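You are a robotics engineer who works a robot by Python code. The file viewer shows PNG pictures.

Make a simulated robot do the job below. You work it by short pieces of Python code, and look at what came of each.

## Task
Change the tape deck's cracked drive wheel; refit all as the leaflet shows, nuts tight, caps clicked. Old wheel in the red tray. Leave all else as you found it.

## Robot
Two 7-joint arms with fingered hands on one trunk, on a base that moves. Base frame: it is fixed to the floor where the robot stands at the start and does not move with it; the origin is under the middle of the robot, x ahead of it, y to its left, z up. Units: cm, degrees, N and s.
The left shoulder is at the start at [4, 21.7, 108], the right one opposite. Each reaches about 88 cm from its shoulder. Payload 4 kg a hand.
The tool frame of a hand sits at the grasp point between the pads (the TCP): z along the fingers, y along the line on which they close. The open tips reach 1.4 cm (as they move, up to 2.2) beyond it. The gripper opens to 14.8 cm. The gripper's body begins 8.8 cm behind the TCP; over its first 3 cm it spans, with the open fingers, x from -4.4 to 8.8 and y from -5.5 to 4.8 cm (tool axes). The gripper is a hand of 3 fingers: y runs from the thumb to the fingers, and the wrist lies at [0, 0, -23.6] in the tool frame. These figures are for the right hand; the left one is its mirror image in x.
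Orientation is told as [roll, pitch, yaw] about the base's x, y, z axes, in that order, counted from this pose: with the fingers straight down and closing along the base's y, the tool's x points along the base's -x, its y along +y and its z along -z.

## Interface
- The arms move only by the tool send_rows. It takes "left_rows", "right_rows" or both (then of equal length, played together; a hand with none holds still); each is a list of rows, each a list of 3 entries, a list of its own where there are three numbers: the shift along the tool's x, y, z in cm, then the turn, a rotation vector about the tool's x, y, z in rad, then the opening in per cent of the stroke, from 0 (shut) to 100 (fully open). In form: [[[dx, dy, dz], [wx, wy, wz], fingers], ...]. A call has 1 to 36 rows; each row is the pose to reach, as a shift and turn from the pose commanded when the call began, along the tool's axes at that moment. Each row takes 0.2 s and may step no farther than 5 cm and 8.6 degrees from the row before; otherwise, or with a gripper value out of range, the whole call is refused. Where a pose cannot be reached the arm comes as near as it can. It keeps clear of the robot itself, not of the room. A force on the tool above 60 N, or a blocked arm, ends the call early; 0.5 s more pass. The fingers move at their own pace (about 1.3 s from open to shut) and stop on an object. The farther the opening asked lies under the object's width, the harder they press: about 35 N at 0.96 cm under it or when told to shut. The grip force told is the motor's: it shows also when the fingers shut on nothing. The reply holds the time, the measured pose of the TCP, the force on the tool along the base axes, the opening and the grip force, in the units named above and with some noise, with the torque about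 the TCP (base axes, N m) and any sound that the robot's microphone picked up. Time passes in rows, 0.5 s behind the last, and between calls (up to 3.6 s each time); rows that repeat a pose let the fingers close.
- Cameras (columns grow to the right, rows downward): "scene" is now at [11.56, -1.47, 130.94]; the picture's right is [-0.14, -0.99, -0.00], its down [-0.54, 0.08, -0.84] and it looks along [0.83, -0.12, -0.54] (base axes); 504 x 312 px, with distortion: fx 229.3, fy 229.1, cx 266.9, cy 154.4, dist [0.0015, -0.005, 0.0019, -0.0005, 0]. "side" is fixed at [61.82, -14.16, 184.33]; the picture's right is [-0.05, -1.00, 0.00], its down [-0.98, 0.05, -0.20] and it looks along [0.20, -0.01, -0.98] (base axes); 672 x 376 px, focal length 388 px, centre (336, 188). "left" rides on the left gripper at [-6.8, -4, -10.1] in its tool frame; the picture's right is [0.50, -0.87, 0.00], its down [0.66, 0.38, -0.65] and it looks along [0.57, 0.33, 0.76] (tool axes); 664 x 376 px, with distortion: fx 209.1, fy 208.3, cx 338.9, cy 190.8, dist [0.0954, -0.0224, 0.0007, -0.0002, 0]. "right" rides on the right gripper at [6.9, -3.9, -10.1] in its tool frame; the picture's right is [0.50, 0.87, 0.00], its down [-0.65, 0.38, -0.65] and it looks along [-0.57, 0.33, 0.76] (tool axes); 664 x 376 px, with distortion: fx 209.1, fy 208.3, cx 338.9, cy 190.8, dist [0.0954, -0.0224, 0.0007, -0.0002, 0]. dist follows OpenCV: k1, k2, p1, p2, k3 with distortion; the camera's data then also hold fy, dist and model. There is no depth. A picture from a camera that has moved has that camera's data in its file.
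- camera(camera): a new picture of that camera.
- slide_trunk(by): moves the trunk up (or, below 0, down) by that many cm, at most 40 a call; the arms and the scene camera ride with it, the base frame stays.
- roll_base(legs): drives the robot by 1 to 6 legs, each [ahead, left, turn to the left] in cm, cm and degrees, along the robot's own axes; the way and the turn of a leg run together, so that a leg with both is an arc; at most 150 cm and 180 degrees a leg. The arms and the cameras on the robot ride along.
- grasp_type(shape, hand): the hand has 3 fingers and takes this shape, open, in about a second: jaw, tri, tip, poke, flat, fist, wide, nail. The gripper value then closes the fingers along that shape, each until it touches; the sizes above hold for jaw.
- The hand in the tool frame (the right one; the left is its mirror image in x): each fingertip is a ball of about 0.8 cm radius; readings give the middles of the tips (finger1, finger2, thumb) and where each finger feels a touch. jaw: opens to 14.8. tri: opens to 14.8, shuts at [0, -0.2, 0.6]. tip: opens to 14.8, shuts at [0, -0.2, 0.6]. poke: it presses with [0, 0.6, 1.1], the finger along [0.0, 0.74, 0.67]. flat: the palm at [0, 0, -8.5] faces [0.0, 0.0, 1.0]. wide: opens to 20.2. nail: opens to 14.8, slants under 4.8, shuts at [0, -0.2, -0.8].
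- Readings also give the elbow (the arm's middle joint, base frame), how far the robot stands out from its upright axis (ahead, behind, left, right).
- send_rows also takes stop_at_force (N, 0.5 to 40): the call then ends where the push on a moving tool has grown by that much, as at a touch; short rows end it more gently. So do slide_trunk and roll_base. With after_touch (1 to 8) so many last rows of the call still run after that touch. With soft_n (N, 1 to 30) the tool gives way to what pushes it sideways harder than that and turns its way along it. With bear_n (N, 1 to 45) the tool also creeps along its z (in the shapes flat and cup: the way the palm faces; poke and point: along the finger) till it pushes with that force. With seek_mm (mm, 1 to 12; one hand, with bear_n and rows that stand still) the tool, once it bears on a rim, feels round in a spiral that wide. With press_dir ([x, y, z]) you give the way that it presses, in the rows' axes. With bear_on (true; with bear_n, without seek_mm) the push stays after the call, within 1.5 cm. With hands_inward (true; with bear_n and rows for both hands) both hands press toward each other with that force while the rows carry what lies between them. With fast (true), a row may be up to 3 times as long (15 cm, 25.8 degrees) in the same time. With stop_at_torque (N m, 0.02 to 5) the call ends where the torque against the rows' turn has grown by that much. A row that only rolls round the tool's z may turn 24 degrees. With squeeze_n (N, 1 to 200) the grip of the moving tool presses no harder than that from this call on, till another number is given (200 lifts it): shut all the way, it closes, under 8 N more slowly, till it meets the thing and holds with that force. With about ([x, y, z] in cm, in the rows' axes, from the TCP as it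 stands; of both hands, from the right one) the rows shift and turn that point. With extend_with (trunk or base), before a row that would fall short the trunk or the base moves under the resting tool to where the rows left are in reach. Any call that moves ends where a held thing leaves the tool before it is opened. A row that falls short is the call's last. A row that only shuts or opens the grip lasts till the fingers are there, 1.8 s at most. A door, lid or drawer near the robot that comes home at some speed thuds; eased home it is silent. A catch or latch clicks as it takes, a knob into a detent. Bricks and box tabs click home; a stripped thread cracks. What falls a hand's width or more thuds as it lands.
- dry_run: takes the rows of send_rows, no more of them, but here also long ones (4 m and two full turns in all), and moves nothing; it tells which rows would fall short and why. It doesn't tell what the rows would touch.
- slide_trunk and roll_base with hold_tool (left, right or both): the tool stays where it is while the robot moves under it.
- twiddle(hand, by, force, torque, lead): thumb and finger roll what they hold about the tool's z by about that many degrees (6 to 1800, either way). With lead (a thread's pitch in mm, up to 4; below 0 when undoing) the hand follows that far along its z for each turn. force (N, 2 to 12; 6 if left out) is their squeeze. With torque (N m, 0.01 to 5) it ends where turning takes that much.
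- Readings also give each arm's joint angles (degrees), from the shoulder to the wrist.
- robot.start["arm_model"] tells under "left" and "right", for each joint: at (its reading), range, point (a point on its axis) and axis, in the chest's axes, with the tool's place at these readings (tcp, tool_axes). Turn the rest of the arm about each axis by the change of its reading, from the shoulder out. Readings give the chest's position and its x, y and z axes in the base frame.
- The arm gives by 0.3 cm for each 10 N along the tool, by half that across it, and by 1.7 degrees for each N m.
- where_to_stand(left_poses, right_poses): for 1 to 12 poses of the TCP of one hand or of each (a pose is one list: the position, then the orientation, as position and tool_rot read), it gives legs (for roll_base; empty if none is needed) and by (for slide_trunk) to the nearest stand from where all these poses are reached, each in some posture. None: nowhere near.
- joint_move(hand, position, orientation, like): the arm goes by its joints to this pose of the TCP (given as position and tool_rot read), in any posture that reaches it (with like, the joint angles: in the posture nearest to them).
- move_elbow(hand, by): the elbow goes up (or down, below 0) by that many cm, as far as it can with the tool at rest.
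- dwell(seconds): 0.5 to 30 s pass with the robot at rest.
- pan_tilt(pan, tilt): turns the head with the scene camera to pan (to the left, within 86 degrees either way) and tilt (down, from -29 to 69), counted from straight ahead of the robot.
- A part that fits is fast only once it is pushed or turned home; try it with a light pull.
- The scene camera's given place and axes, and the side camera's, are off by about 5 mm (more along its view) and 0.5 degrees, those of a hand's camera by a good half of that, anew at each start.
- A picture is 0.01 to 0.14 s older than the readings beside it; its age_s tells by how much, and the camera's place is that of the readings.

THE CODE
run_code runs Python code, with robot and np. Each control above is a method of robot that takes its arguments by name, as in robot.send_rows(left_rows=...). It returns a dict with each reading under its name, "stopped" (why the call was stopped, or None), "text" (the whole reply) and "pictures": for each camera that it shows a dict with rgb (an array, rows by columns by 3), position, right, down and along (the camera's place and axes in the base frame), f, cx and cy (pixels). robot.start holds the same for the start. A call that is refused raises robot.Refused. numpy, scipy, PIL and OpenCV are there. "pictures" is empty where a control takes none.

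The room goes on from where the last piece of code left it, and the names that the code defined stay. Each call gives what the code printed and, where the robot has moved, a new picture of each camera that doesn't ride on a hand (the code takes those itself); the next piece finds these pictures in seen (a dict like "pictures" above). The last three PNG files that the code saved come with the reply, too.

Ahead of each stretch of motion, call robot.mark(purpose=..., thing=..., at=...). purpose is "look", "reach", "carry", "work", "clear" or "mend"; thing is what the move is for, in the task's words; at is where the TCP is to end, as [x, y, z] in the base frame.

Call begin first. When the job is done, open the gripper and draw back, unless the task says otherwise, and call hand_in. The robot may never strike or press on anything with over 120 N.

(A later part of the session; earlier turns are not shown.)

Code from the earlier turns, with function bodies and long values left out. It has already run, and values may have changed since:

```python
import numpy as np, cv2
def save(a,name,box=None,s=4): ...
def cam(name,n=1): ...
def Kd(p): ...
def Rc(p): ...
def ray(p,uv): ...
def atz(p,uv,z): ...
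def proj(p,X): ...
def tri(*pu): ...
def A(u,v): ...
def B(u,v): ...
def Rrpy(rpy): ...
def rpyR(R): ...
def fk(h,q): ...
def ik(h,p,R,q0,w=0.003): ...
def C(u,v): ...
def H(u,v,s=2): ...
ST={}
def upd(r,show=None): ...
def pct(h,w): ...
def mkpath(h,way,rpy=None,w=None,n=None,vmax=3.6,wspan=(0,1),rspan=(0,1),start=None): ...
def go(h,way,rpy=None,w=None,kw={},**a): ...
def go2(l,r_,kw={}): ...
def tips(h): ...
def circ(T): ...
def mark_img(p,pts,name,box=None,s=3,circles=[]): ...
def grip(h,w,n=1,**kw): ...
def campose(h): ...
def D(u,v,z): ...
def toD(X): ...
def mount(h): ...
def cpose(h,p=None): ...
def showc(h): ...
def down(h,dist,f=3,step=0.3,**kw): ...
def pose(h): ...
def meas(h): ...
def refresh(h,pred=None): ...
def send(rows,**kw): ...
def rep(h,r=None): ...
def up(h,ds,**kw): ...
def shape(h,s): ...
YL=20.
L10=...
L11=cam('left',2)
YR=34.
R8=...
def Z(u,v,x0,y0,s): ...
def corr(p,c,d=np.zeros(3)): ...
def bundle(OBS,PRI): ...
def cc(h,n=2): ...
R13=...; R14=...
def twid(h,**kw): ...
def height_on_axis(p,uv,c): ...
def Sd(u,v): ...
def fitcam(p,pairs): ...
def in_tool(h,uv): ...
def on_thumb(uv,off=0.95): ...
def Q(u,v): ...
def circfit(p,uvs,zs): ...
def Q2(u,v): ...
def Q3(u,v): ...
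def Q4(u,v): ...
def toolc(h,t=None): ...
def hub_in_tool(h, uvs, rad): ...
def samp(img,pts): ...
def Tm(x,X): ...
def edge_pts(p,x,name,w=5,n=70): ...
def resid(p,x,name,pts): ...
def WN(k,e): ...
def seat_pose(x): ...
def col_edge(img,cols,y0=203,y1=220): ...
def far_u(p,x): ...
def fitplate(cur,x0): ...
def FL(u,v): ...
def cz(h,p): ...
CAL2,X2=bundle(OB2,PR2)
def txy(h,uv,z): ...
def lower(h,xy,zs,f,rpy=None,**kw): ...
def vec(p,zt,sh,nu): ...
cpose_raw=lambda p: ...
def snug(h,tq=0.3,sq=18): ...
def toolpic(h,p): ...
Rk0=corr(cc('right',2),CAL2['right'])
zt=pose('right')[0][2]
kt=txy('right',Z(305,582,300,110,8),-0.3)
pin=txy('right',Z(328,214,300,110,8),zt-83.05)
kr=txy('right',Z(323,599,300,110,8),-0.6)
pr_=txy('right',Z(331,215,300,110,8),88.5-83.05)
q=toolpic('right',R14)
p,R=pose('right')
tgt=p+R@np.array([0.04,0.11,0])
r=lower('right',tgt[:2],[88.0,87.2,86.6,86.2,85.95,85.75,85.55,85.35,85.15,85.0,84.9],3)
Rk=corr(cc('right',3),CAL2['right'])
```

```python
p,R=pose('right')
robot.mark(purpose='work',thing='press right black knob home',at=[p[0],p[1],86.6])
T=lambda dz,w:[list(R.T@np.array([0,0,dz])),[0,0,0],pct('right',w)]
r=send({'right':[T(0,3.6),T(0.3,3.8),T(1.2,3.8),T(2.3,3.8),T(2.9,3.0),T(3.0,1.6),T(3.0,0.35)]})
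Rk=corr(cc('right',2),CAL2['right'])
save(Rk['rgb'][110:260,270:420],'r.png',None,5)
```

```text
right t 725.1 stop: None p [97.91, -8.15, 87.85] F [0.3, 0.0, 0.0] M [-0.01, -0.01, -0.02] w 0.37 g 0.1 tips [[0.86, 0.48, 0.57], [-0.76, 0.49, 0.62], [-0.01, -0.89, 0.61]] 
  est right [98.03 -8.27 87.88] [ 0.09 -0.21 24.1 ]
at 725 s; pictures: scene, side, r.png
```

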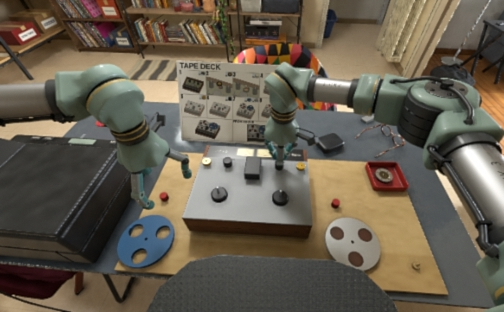

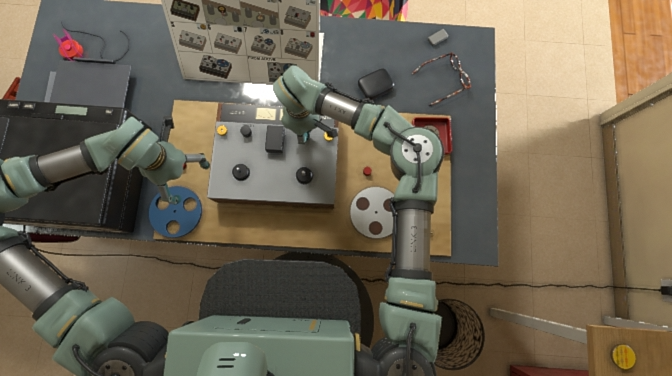

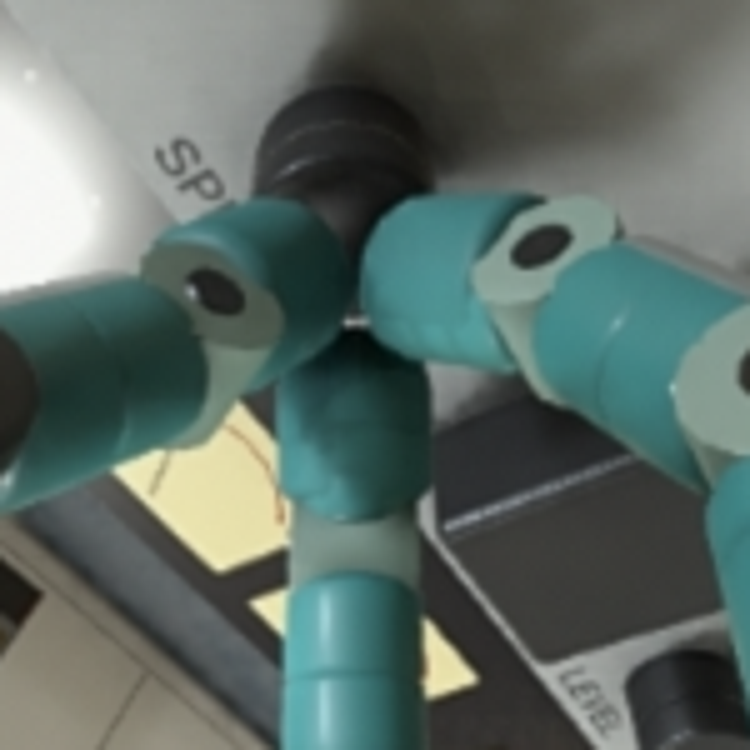

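```python
t=np.array([98.08,-8.37])
robot.mark(purpose='work',thing='press right black knob home',at=[t[0],t[1],86.6])
r=lower('right',t,[87.3,86.95,86.7,86.5,86.3,86.1,85.9,85.7,85.5,85.3],18)
print(r.get('heard'))
Rk=corr(cc('right',2),CAL2['right'])
save(Rk['rgb'][110:260,270:420],'r.png',None,5)
```

```text
right t 727.5 stop: stopped in row 9 (right hand): the force on the tool changed by as much as was asked; the commanded pose now lies on the row's line, as far along as the tool got p [98.21, -8.32, 86.85] F [-0.6, -0.4, 3.4] M [-0.06, 0.0, 0.02] w 0.37 g 0.1 tips [[0.91, 0.49, 0.62], [-0.94, 0.43, 0.57], [0.07, -1.13, 0.54]] {'heard': 'snap', 'stopped in row 9 (right hand)': "the force on the tool changed by as much as was asked; the commanded pose now lies on the row's line, as far along as the tool got", 'touch': [[0.79, 0.27, 1.5], None, [0.03, -1.21, 1.53]]}
  est right [98.25 -8.36 86.8 ] [ 0.09 -0.2  24.02]
snap
at 727 s; pictures: scene, side, r.png
```

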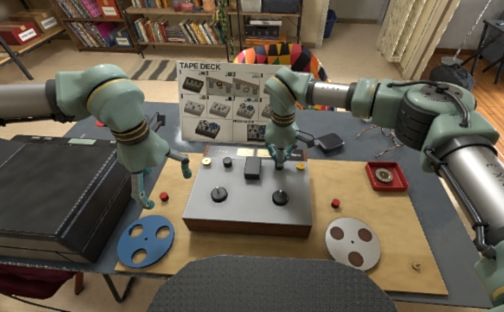

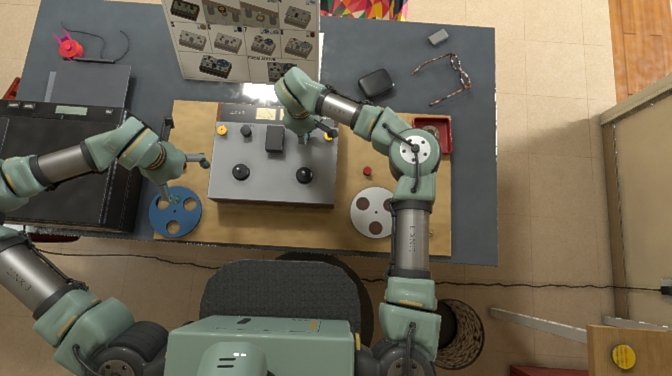

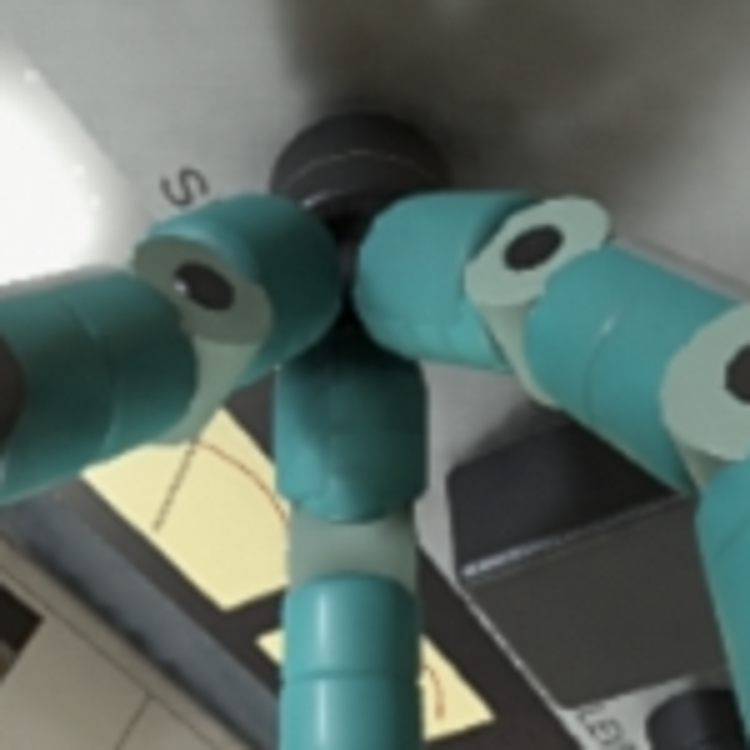

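```python
robot.mark(purpose='reach',thing='the two reels',at=[77.13,-27.26,80.0])
pr=pose('right')[0]
r=go('right',[[pr[0],pr[1],88.8],[94,-13,92],[80,-25,91]],[0,0,YR],w=14,wspan=(0.15,1))
print(r['stopped'])
shape('left','wide'); shape('right','wide')
r=go2(dict(way=[[81,27.5,89],[79.95,29.42,84],[79.95,29.42,79.5]],rpy=[0,0,YL],w=16.2,wspan=(0,0.35)),
      dict(way=[[77.5,-27,86],[77.13,-27.26,79.5]],rpy=[0,0,YR],w=16.2,wspan=(0,0.5)))
print(r['stopped'])
Lk=corr(cc('left',2),CAL2['left']); Rk=corr(cc('right',2),CAL2['right'])
mark_img(Lk,[[79.95,29.42,75.4]],'l.png',None,2,[([79.95,29.42,75.4],7.5)])
mark_img(Rk,[[77.13,-27.26,75.4]],'r.png',None,2,[([77.13,-27.26,75.4],7.5)])
```

```text
right t 730.4 stop: None p [79.86, -25.22, 90.99] F [-0.2, 0.0, 0.3] M [-0.01, -0.03, -0.01] w 13.01 g 0.0 tips [[6.74, 3.87, 0.57], [-6.73, 3.76, 0.56], [-0.07, -7.81, 0.58]] 
  est right [ 79.9  -25.04  91.  ] [ 0.31  0.09 34.25]
None
left t 731.4 stop: None p [85.99, 21.03, 93.74] F [-0.1, 0.4, 0.2] M [-0.01, 0.04, -0.03] w 18.69 g 0.1 tips [[-9.21, 5.28, -1.01], [9.14, 5.31, -0.98], [0.09, -10.68, -1.13]] 
right t 732.4 stop: None p [79.86, -25.22, 91.01] F [0.4, 0.2, -0.8] M [-0.01, -0.01, 0.02] w 20.22 g 0.2 tips [[9.4, 5.48, -1.09], [-9.56, 5.39, -1.12], [0.05, -10.88, -1.25]] 
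left t 735.2 stop: None p [80.11, 29.43, 79.12] F [-0.4, 0.4, 0.4] M [0.01, 0.0, -0.02] w 16.24 g 0.0 tips [[-7.66, 4.5, 0.16], [7.68, 4.36, 0.19], [-0.05, -8.86, 0.15]] 
right t 735.2 stop: None p [77.02, -27.44, 79.25] F [0.1, -0.1, -0.1] M [0.02, -0.04, -0.02] w 15.87 g 0.0 tips [[7.68, 4.43, 0.21], [-7.67, 4.45, 0.29], [0.02, -8.91, 0.15]] 
  est left [80.08 29.44 79.15] [-0.01  0.01 19.99]
  est right [ 77.07 -27.35  79.37] [-0.4   0.13 33.78]
None
at 735 s; pictures: scene, side, l.png, r.png
```

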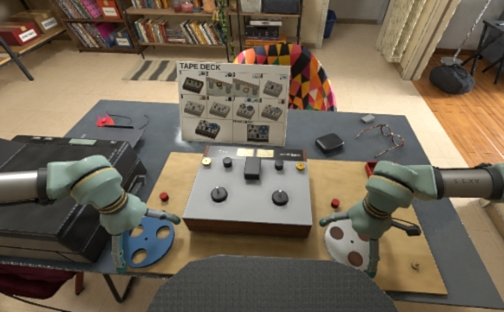

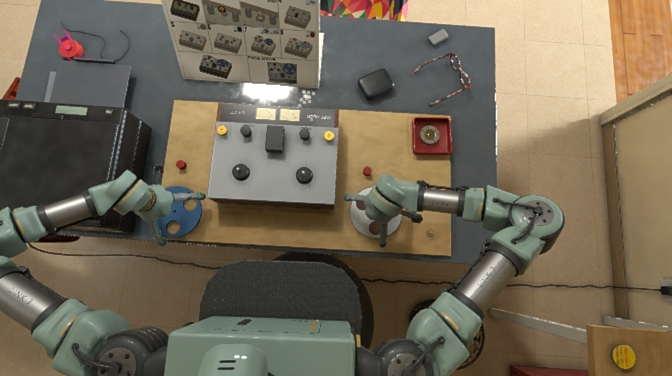

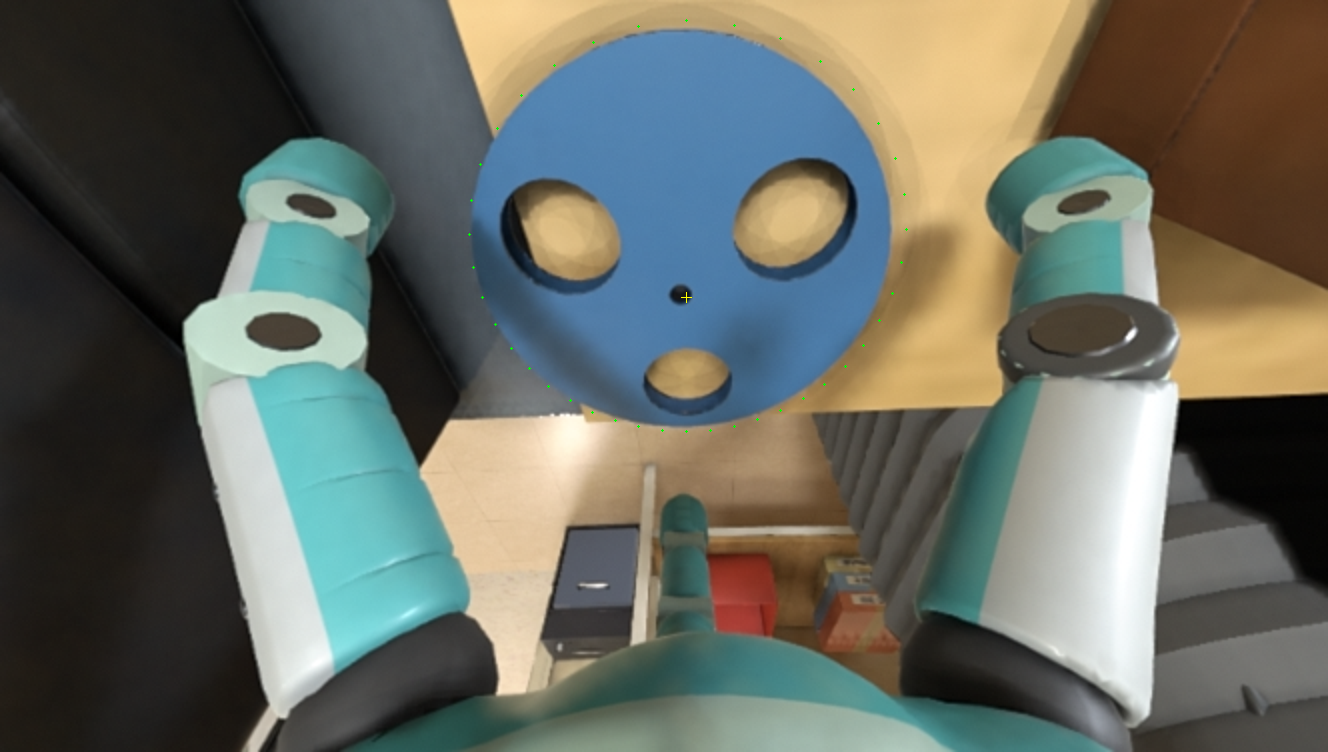

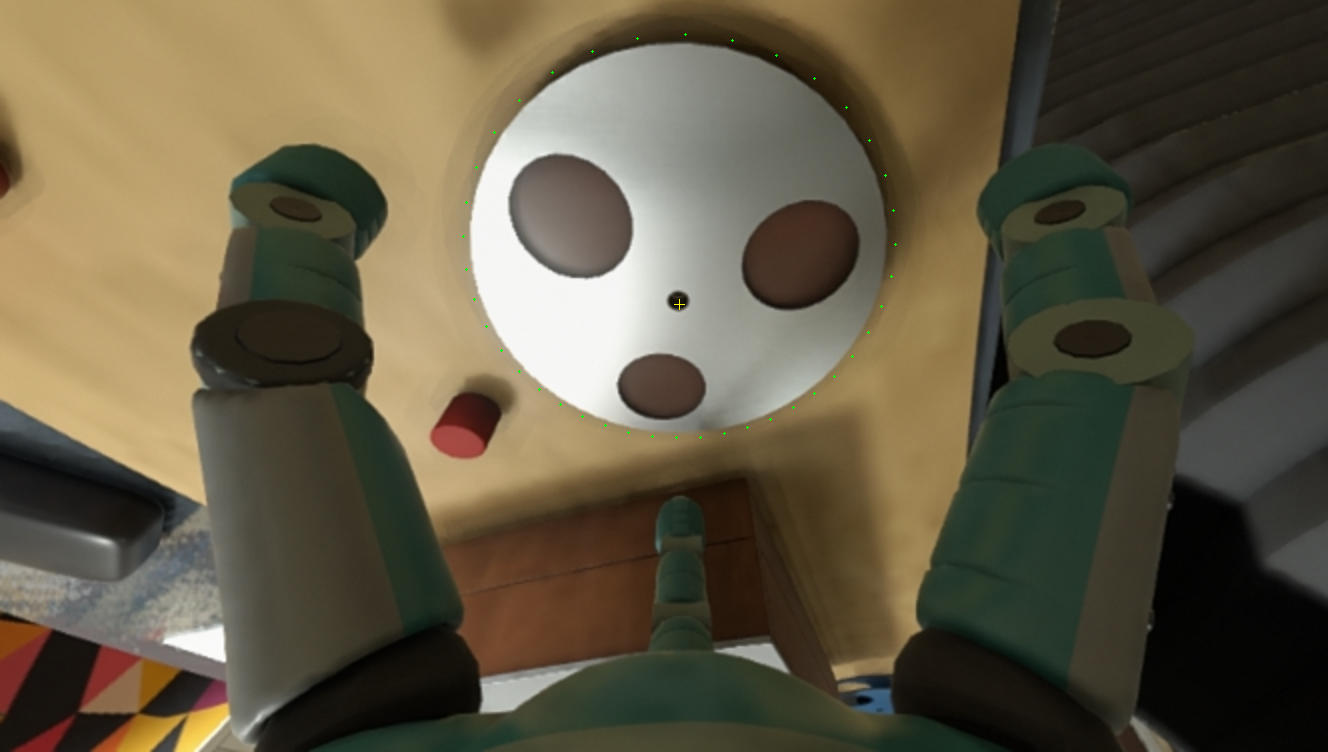

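```python
cL=atz(Lk,H(681,294),75.4); cR=atz(Rk,H(678,301),75.4); print(cL,cR)
robot.mark(purpose='reach',thing='the two reels',at=[cL[0],cL[1],75.5])
r=go2(dict(way=[[cL[0],cL[1],77.5],[cL[0],cL[1],75.55]],rpy=[0,0,YL]),dict(way=[[cR[0],cR[1],77.5],[cR[0],cR[1],75.6]],rpy=[0,0,YR]),kw=dict(stop_at_force=5))
print(r['stopped'])
Lk=corr(cc('left',2),CAL2['left']); Rk=corr(cc('right',2),CAL2['right'])
save(np.vstack([Lk['rgb'][:300],Rk['rgb'][:300]]),'lr.png',None,1.8)
save(np.vstack([L10['rgb'][:300],R8['rgb'][:300]]),'lr0.png',None,1.8)
```

```text
[80.09 29.58 75.4 ] [ 77.1  -27.38  75.4 ]
left t 738.1 stop: None p [80.02, 29.52, 75.61] F [-0.1, -0.5, -0.3] M [0.03, 0.0, -0.01] w 16.24 g 0.0 tips [[-7.66, 4.5, 0.16], [7.68, 4.36, 0.19], [-0.05, -8.86, 0.15]] 
right t 738.1 stop: None p [77.14, -27.42, 75.49] F [-0.6, 0.9, -0.7] M [-0.02, 0.01, 0.02] w 15.87 g 0.0 tips [[7.68, 4.43, 0.21], [-7.67, 4.45, 0.29], [0.02, -8.91, 0.15]] 
  est left [80.03 29.54 75.64] [ 0.01  0.04 20.05]
  est right [ 77.15 -27.42  75.52] [ 0.13  0.01 34.18]
None
at 738 s; pictures: scene, side, lr.png, lr0.png
```

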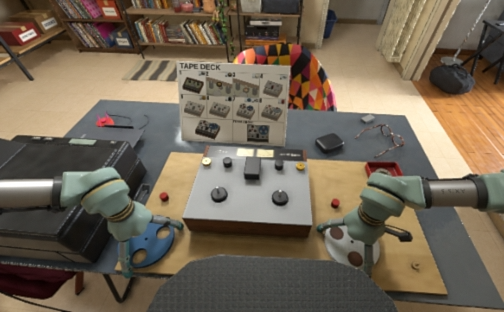

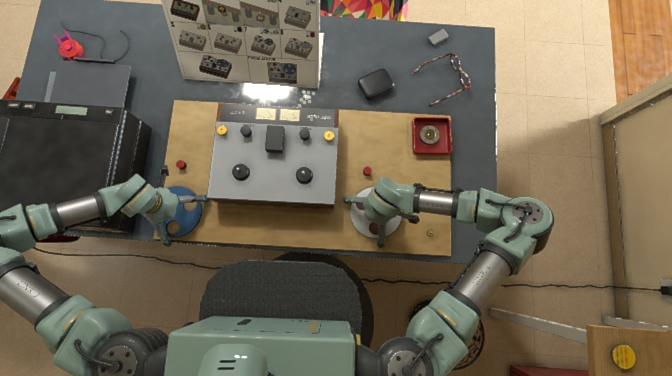

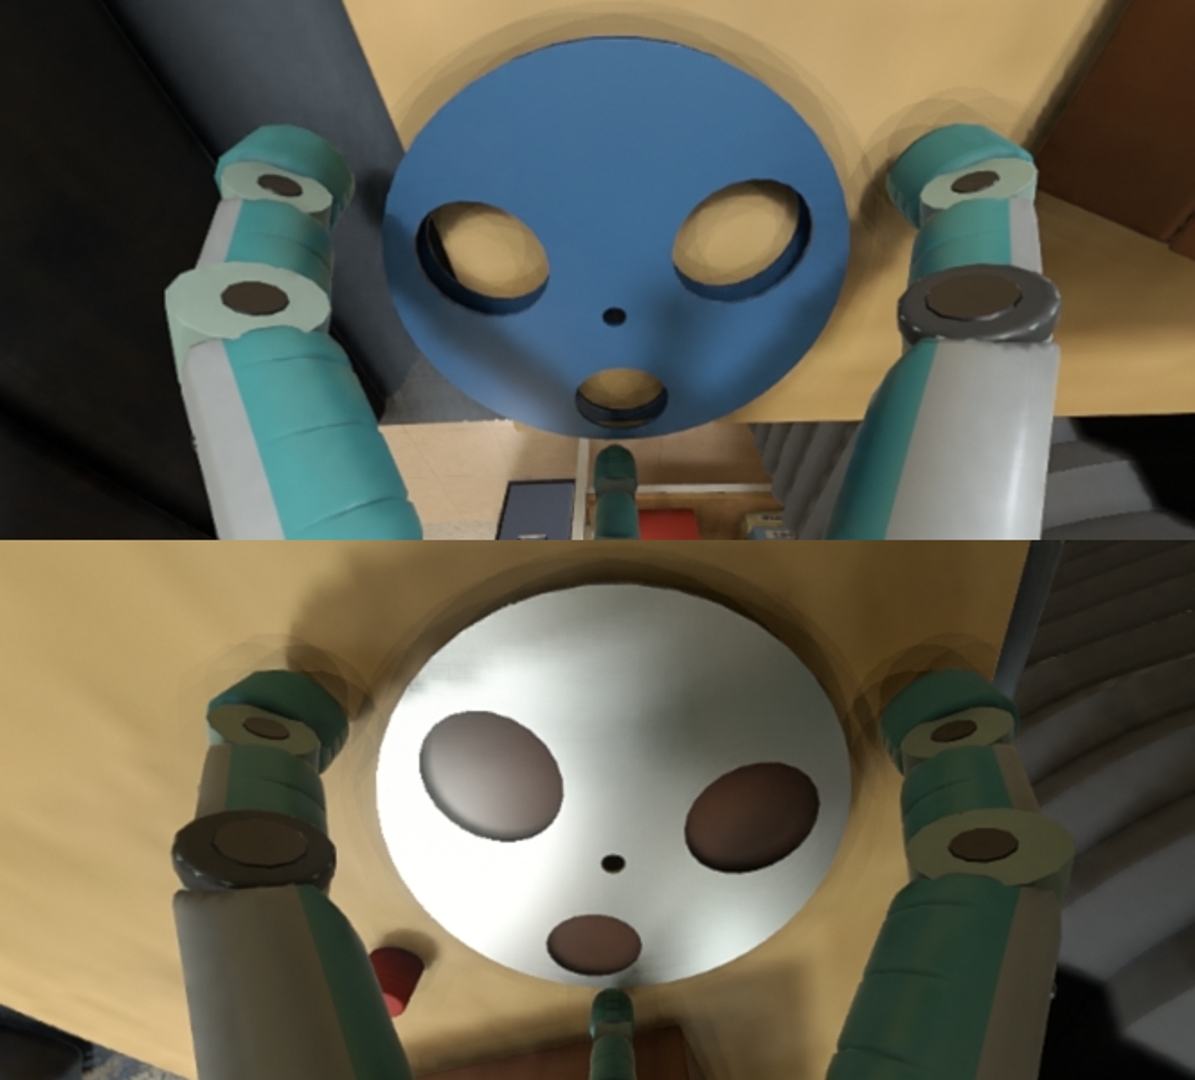

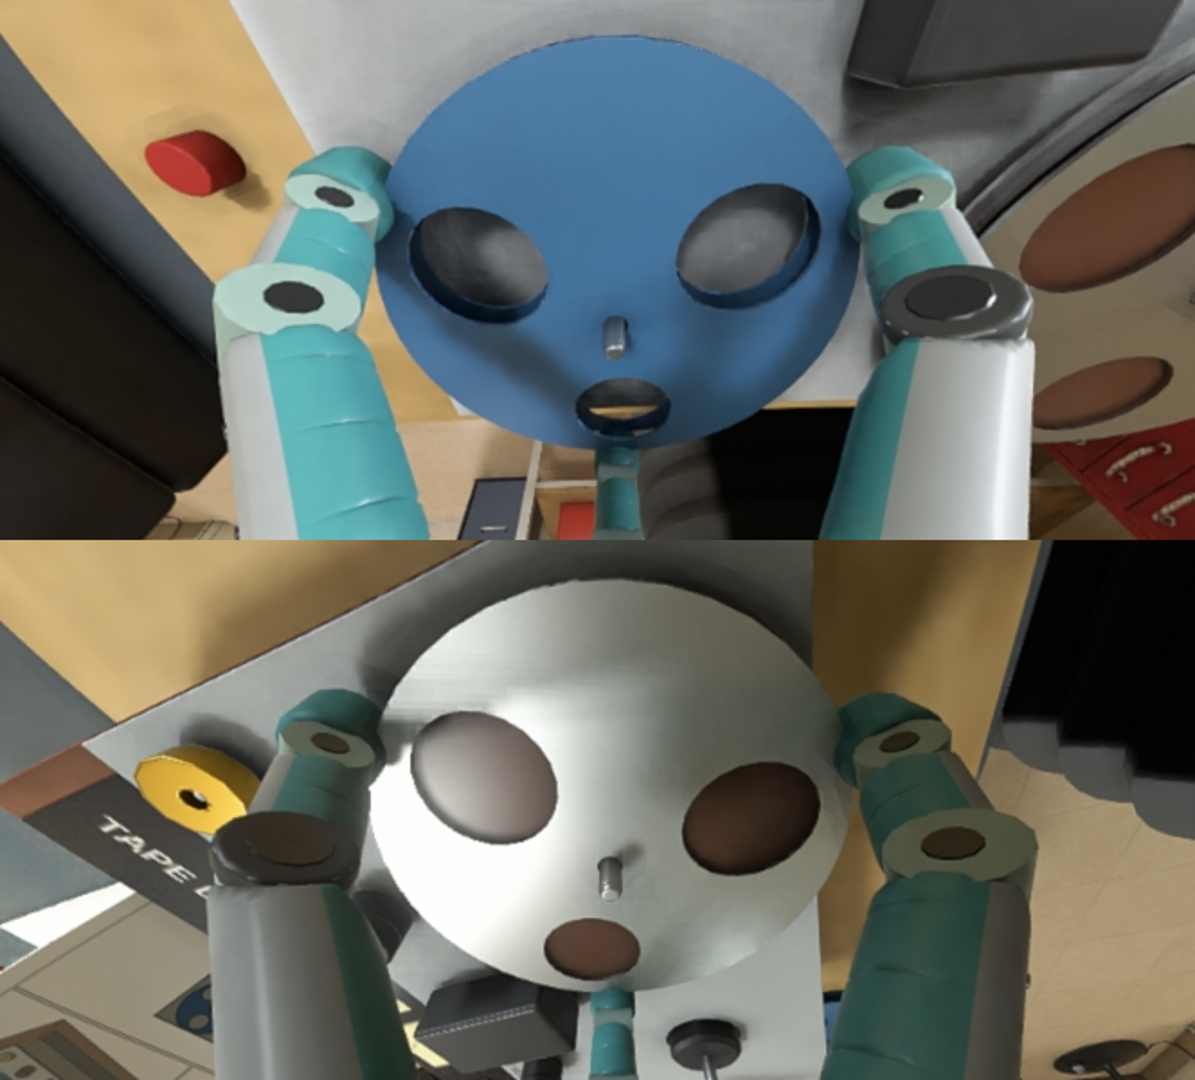

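```python
robot.mark(purpose='reach',thing='the two reels',at=list(pose('left')[0]))
r=send({'left':[[[0,0,0.1],[0,0,0],pct('left',12.5)]]*2,'right':[[[0,0,0],[0,0,0],pct('right',12.5)]]*2},squeeze_n=13)
for h in('left','right'): print(h,toolc(h),circ(ST[h+'_fingertips'])[1])
Lk=corr(cc('left',2),CAL2['left']); Rk=corr(cc('right',2),CAL2['right'])
save(np.vstack([Lk['rgb'][:300],Rk['rgb'][:300]]),'lr.png',None,1.8)
```

```text
left t 739.1 stop: None p [80.01, 29.55, 75.59] F [-0.3, 2.3, 1.9] M [0.01, -0.02, 0.0] w 14.06 g 12.7 tips [[-6.61, 3.73, 0.63], [6.72, 3.63, 0.59], [0.02, -8.11, 0.61]] {'touch': [[-6.24, 3.47, 0.52], [6.23, 3.43, 0.44], [0.12, -7.48, 0.32]]}
right t 739.1 stop: None p [77.05, -27.24, 75.53] F [-1.4, 2.2, 1.5] M [-0.05, 0.02, -0.01] w 14.11 g 12.9 tips [[6.64, 3.62, 0.71], [-6.67, 3.65, 0.64], [0.04, -8.08, 0.53]] {'touch': [[6.23, 3.41, 0.52], [-6.25, 3.38, 0.47], [0.02, -7.55, 0.2]]}
  est left [79.98 29.55 75.6 ] [ 0.09 -0.05 20.15]
  est right [ 77.06 -27.32  75.56] [ 0.17  0.02 34.28]
left [ 0.02 -0.33] 7.779039135886899
right [-0.02 -0.33] 7.747872324163077
at 739 s; pictures: scene, side, lr.png
```

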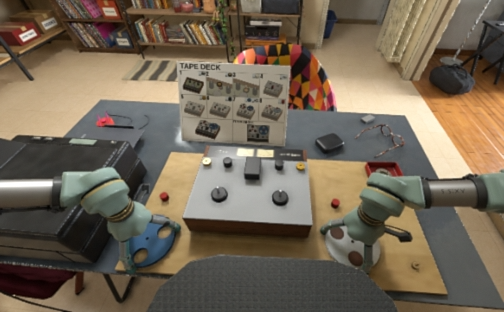

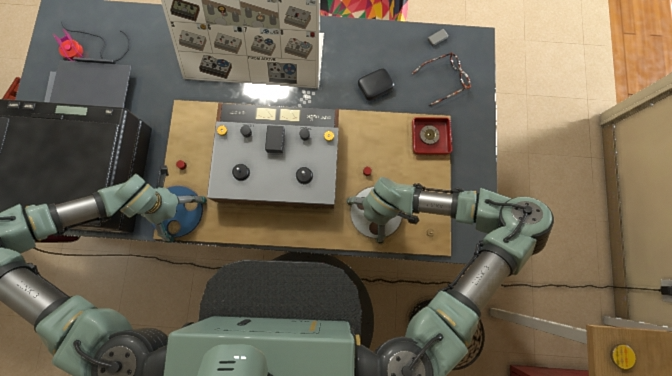

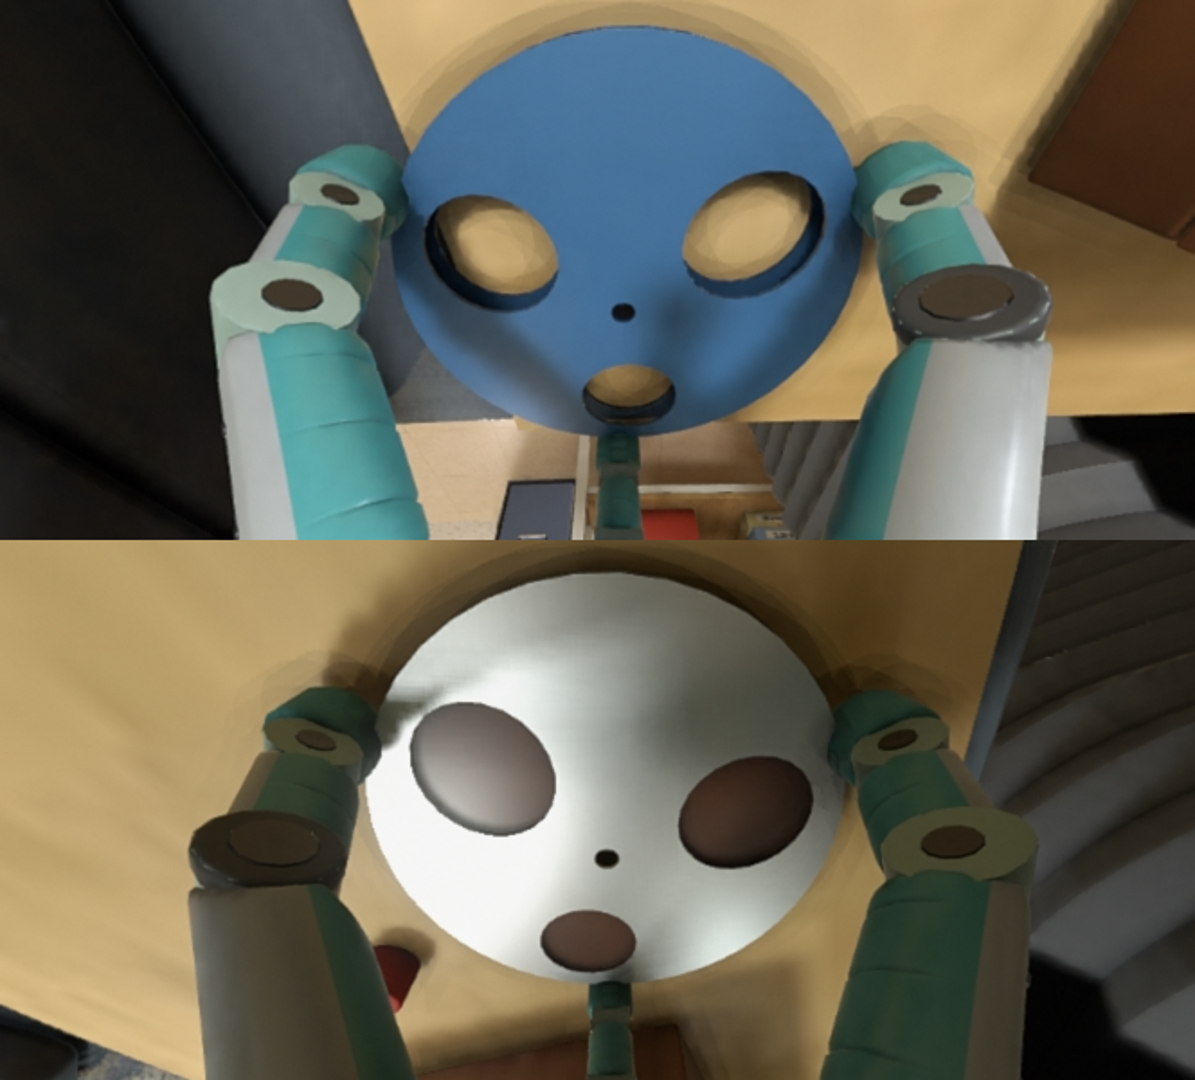

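```python
robot.mark(purpose='carry',thing='blue reel to the left spindle',at=[88.5,9.3,88.7])
pl=pose('left')[0]
r=go('left',[[pl[0],pl[1],79],[80.3,29,86],[82.5,24,90.2],[87.5,12,90.0],[88.5,9.25,88.8]],[0,0,YL],vmax=3.0)
print(r['stopped'],toolc('left'))
Lk=corr(cc('left',3),CAL2['left'])
save(Lk['rgb'],'l.png',None,2); save(L11['rgb'],'l0.png',None,2)
print(Lk['position'],L11['position'],L10['position'])
```

```text
left t 743.4 stop: None p [88.69, 9.33, 88.86] F [0.5, 0.4, -1.2] M [-0.02, 0.02, -0.01] w 14.03 g 12.7 tips [[-6.57, 3.53, 0.6], [6.58, 3.6, 0.58], [0.02, -8.11, 0.61]] {'touch': [[-6.22, 3.38, 0.47], [6.12, 3.29, 0.53], [0.06, -7.5, 0.3]]}
  est left [88.56  9.29 88.85] [ 0.15  0.01 20.05]
None [ 0.03 -0.42]
[96.31  8.18 98.98] [ 96.23   7.72 100.49] [96.09  7.76 95.35]
at 743 s; pictures: scene, side, l.png, l0.png
```

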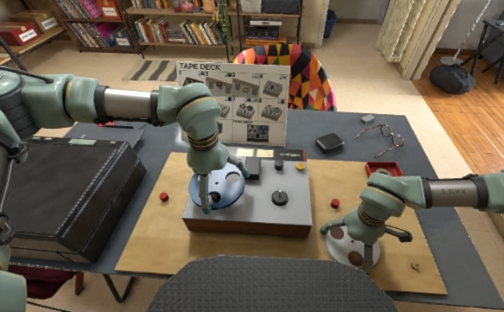

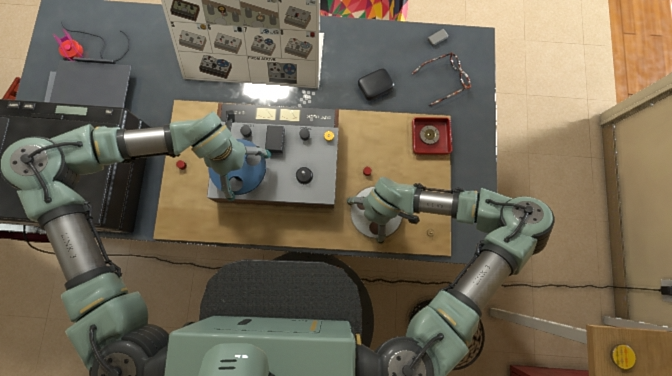

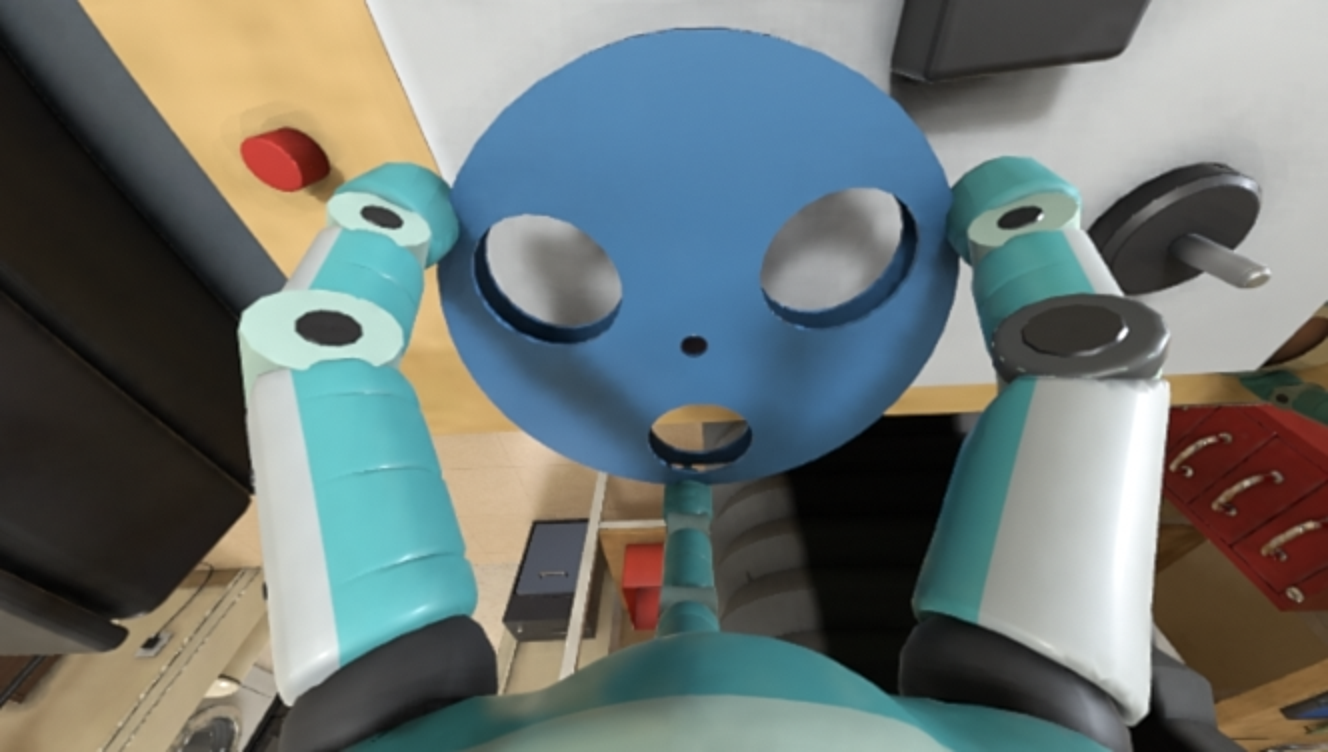

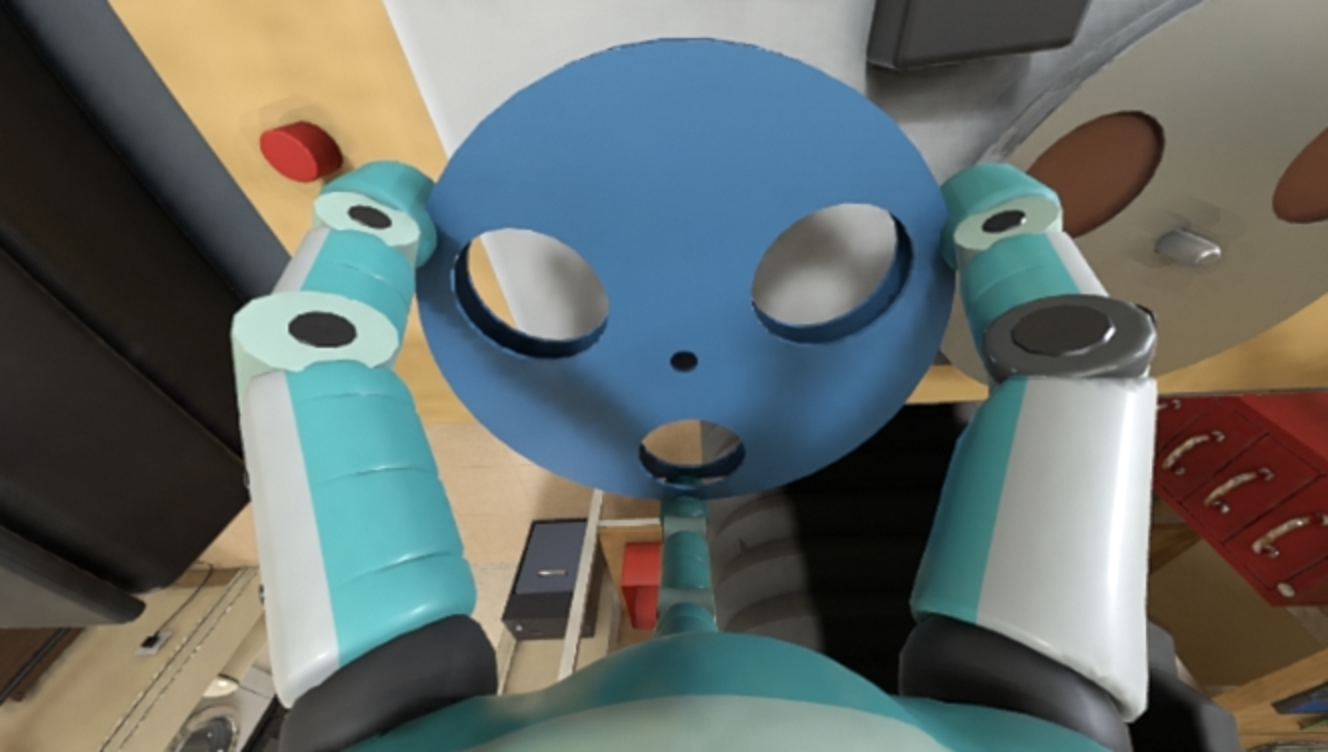

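```python
from scipy.optimize import least_squares
def reelfit(h,p,mask,R0=None):
    cs,_=cv2.findContours(mask.astype(np.uint8),cv2.RETR_EXTERNAL,cv2.CHAIN_APPROX_NONE)
    return max(cs,key=len)[:,0,:].astype(float)
for nm,P in(('now',Lk),('L10',L10),('L11',L11)):
    a=P['rgb'].astype(int); m=(a[...,2]-a[...,0]>35)&(a[...,2]-a[...,1]>20)
    c=reelfit('left',P,cv2.morphologyEx(m.astype(np.uint8),cv2.MORPH_OPEN,np.ones((3,3))))
    for z in(0.0,0.3):
        xy=np.array([txy('left',u,z) for u in c[::6]])
        f=least_squares(lambda q:np.linalg.norm(xy-q[:2],axis=1)-q[2],[0,0,7],loss='cauchy',f_scale=0.05)
        print(nm,z,f.x,np.median(np.abs(f.fun)))
print('hole now',txy('left',H(694,345),0.3),'ref',txy('left',H(684,361),0.0))
def crop(P,b): return P['rgb'][b[1]:b[3],b[0]:b[2]]
save(np.hstack([crop(Lk,(430,0,664,160)),crop(L11,(430,0,664,160))]),'a.png',None,3)
save(np.hstack([crop(Lk,(80,0,260,160)),crop(L10,(80,0,260,160))]),'b.png',None,3.6)
save(np.hstack([crop(Lk,(430,0,664,160)),crop(L10,(430,0,664,160))]),'c.png',None,3)
```

```text
now 0.0 [-0.92 -1.01  6.15] 0.6354666277799002
now 0.3 [-0.13 -0.34  7.12] 0.28473708278514076
L10 0.0 [-0.16 -0.02  7.12] 0.12032525624284496
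L10 0.3 [0.04 0.09 7.34] 0.12571021065663412
L11 0.0 [-0.1   0.02  7.2 ] 0.1216779428696162
L11 0.3 [0.1  0.13 7.42] 0.12618802280464703
hole now [-0.08 -0.33] ref [0.11 0.13]
at 743 s; pictures: a.png, b.png, c.png
```

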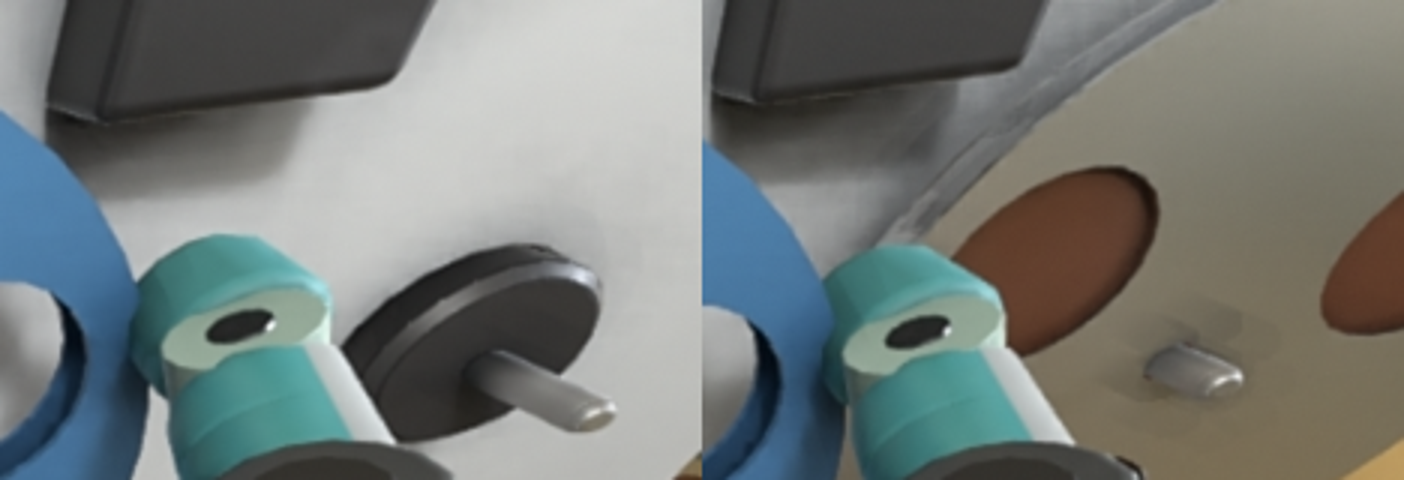

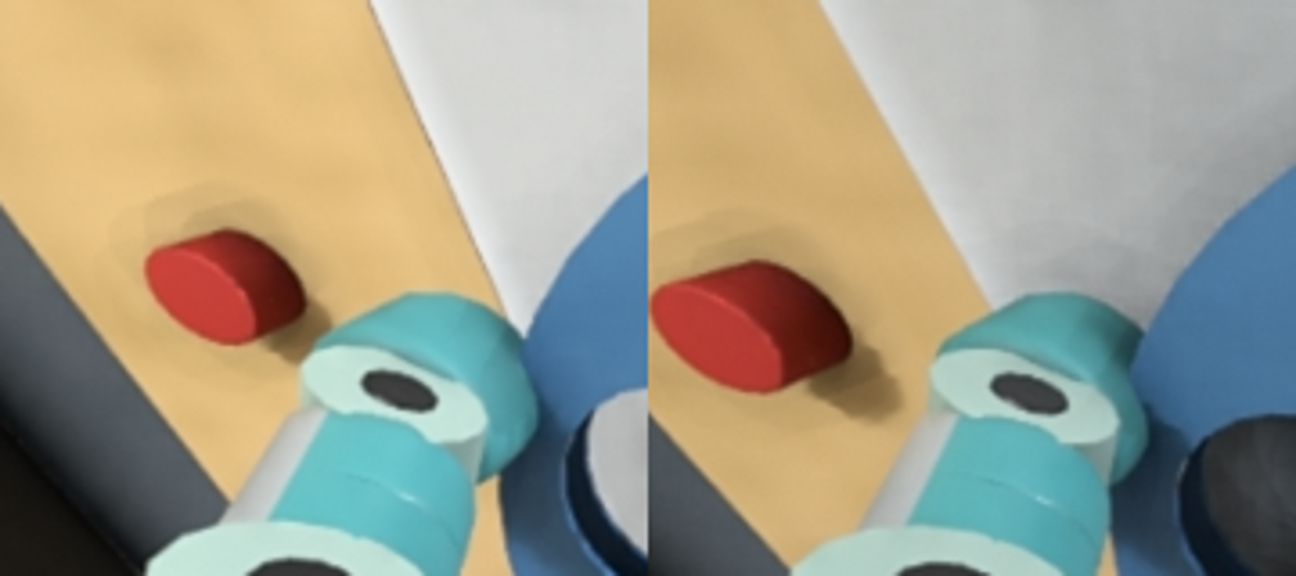

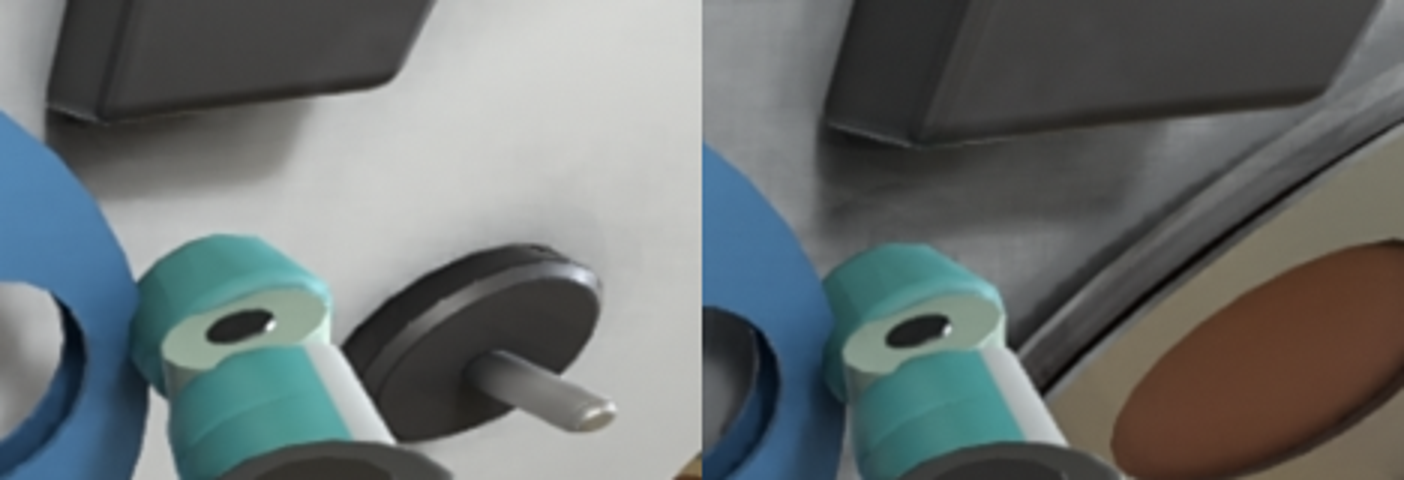

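```python
def basept(P,uv,z): return atz(P,uv,z)[:2]
L10c=corr(L10,CAL2['left']); L11c=corr(L11,CAL2['left'])
lm={'bot':((48,105),(124,124),(11,90),83.05),'top':((103,122),(215,146),(55,103),85.3),'far':((392,83),(619,99),(314,68),85.3)}
for k,(a,b,c,z) in lm.items():
    print(k,basept(Lk,Z(*a,430,0,3),z),basept(L10c,Z(*b,430,0,3),z),basept(L11c,Z(*c,430,0,3),z))
print('cap',basept(Lk,Z(200,300,80,0,3.6),76.3),basept(L10c,Z(69,340,80,0,3.6),76.3))
print('spR',basept(Lk,Z(597,414,430,0,3),86.5),basept(L11c,Z(1225-702,381,430,0,3),86.5))
print('hole',basept(Lk,H(694,345),88.85-0.43),basept(L10c,H(684,361),85.17-0.1),basept(L11c,H(684,361),90.3-0.1))
print('pin top in L10',basept(L10c,Z(615,350,0,0,1.8),86.5))
```

```text
bot [93.58  2.31] [93.56  2.12] [93.79  2.2 ]
top [93.54  2.19] [93.53  2.01] [93.73  2.1 ]
far [93.16 -2.2 ] [93.12 -2.53] [93.34 -2.28]
cap [93.24 28.35] [93.31 28.08]
spR [86.81 -7.78] [86.87 -8.  ]
hole [88.56  9.04] [88.07  9.08] [88.2   9.07]
pin top in L10 [88.17  9.1 ]
at 743 s; pictures: none, as the robot has not moved
```

```python
zt=pose('left')[0][2]
A=[];B=[]
for k,(a,b,c,z) in lm.items():
    A.append(txy('left',Z(*a,430,0,3),zt-z)); B.append(txy('left',Z(*b,430,0,3),85.17-z))
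A.append(txy('left',Z(200,300,80,0,3.6),zt-76.3)); B.append(txy('left',Z(69,340,80,0,3.6),85.17-76.3))
A=np.array(A);B=np.array(B); print(A,B,A-B)
def rigid(B,A):
    cb,ca=B.mean(0),A.mean(0); U,_,Vt=np.linalg.svd((B-cb).T@(A-ca)); Rm=(U@Vt).T
    return Rm,ca-Rm@cb
Rm,tt=rigid(B,A); print(np.degrees(np.arctan2(Rm[1,0],Rm[0,0])),tt,(B@Rm.T+tt-A))
sp_ref=txy('left',Z(615,350,0,0,1.8),85.17-86.5); print('pin ref',sp_ref, txy('left',H(684,361),0.1))
print('spindle now (tool)',Rm@txy('left',H(684,361),0.1)+tt,'hole now',txy('left',H(694,345),0.43))
print(pose('left'), ST['left_position'])
```

```text
[[ -2.38  -8.31]
 [ -2.31  -8.4 ]
 [ -0.46 -12.38]
 [-10.94  16.18]] [[ -2.6   -8.17]
 [ -2.57  -8.28]
 [ -0.67 -12.34]
 [-11.14  16.31]] [[ 0.22 -0.13]
 [ 0.26 -0.12]
 [ 0.22 -0.05]
 [ 0.2  -0.13]]
0.09172889548756712 [ 0.22 -0.1 ] [[ 0.01  0.03]
 [-0.03  0.02]
 [ 0.02 -0.06]
 [-0.    0.01]]
pin ref [0.06 0.13] [0.18 0.17]
spindle now (tool) [0.4  0.07] hole now [ 0.01 -0.29]
(array([88.56,  9.29, 88.85]), array([[-0.94, -0.34, -0.  ],
       [-0.34,  0.94,  0.  ],
       [ 0.  ,  0.  , -1.  ]])) [88.69, 9.33, 88.86]
at 743 s; pictures: none, as the robot has not moved
```

```python
p,R=pose('left')
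tgt=p[:2]+np.array([-0.35,0.2]); print(tgt)
robot.mark(purpose='carry',thing='blue reel onto the left spindle',at=[tgt[0],tgt[1],85.3])
r=lower('left',tgt,[88.6,88.3,88.05,87.85,87.6,87.3,86.9,86.4,85.9,85.55,85.35,85.2],2.5)
print(r['stopped'],toolc('left'))
Lk=corr(cc('left',3),CAL2['left'])
save(Lk['rgb'],'l.png',None,2)
```

```text
[88.21  9.49]
left t 744.7 stop: stopped in row 4 (left hand): the force on the tool changed by as much as was asked; the commanded pose now lies on the row's line, as far along as the tool got p [88.2, 9.45, 88.2] F [-0.9, 1.0, 2.9] M [0.03, -0.02, 0.05] w 14.04 g 12.7 tips [[-6.57, 3.53, 0.6], [6.61, 3.73, 0.62], [0.02, -8.11, 0.61]] {'stopped in row 4 (left hand)': "the force on the tool changed by as much as was asked; the commanded pose now lies on the row's line, as far along as the tool got", 'touch': [[-6.19, 3.43, 0.44], [6.15, 3.35, 0.5], [0.13, -7.47, 0.29]]}
  est left [88.15  9.45 88.21] [ 0.13  0.01 20.07]
stopped in row 4 (left hand): the force on the tool changed by as much as was asked; the commanded pose now lies on the row's line, as far along as the tool got [ 0.08 -0.39]
at 745 s; pictures: scene, side, l.png
```

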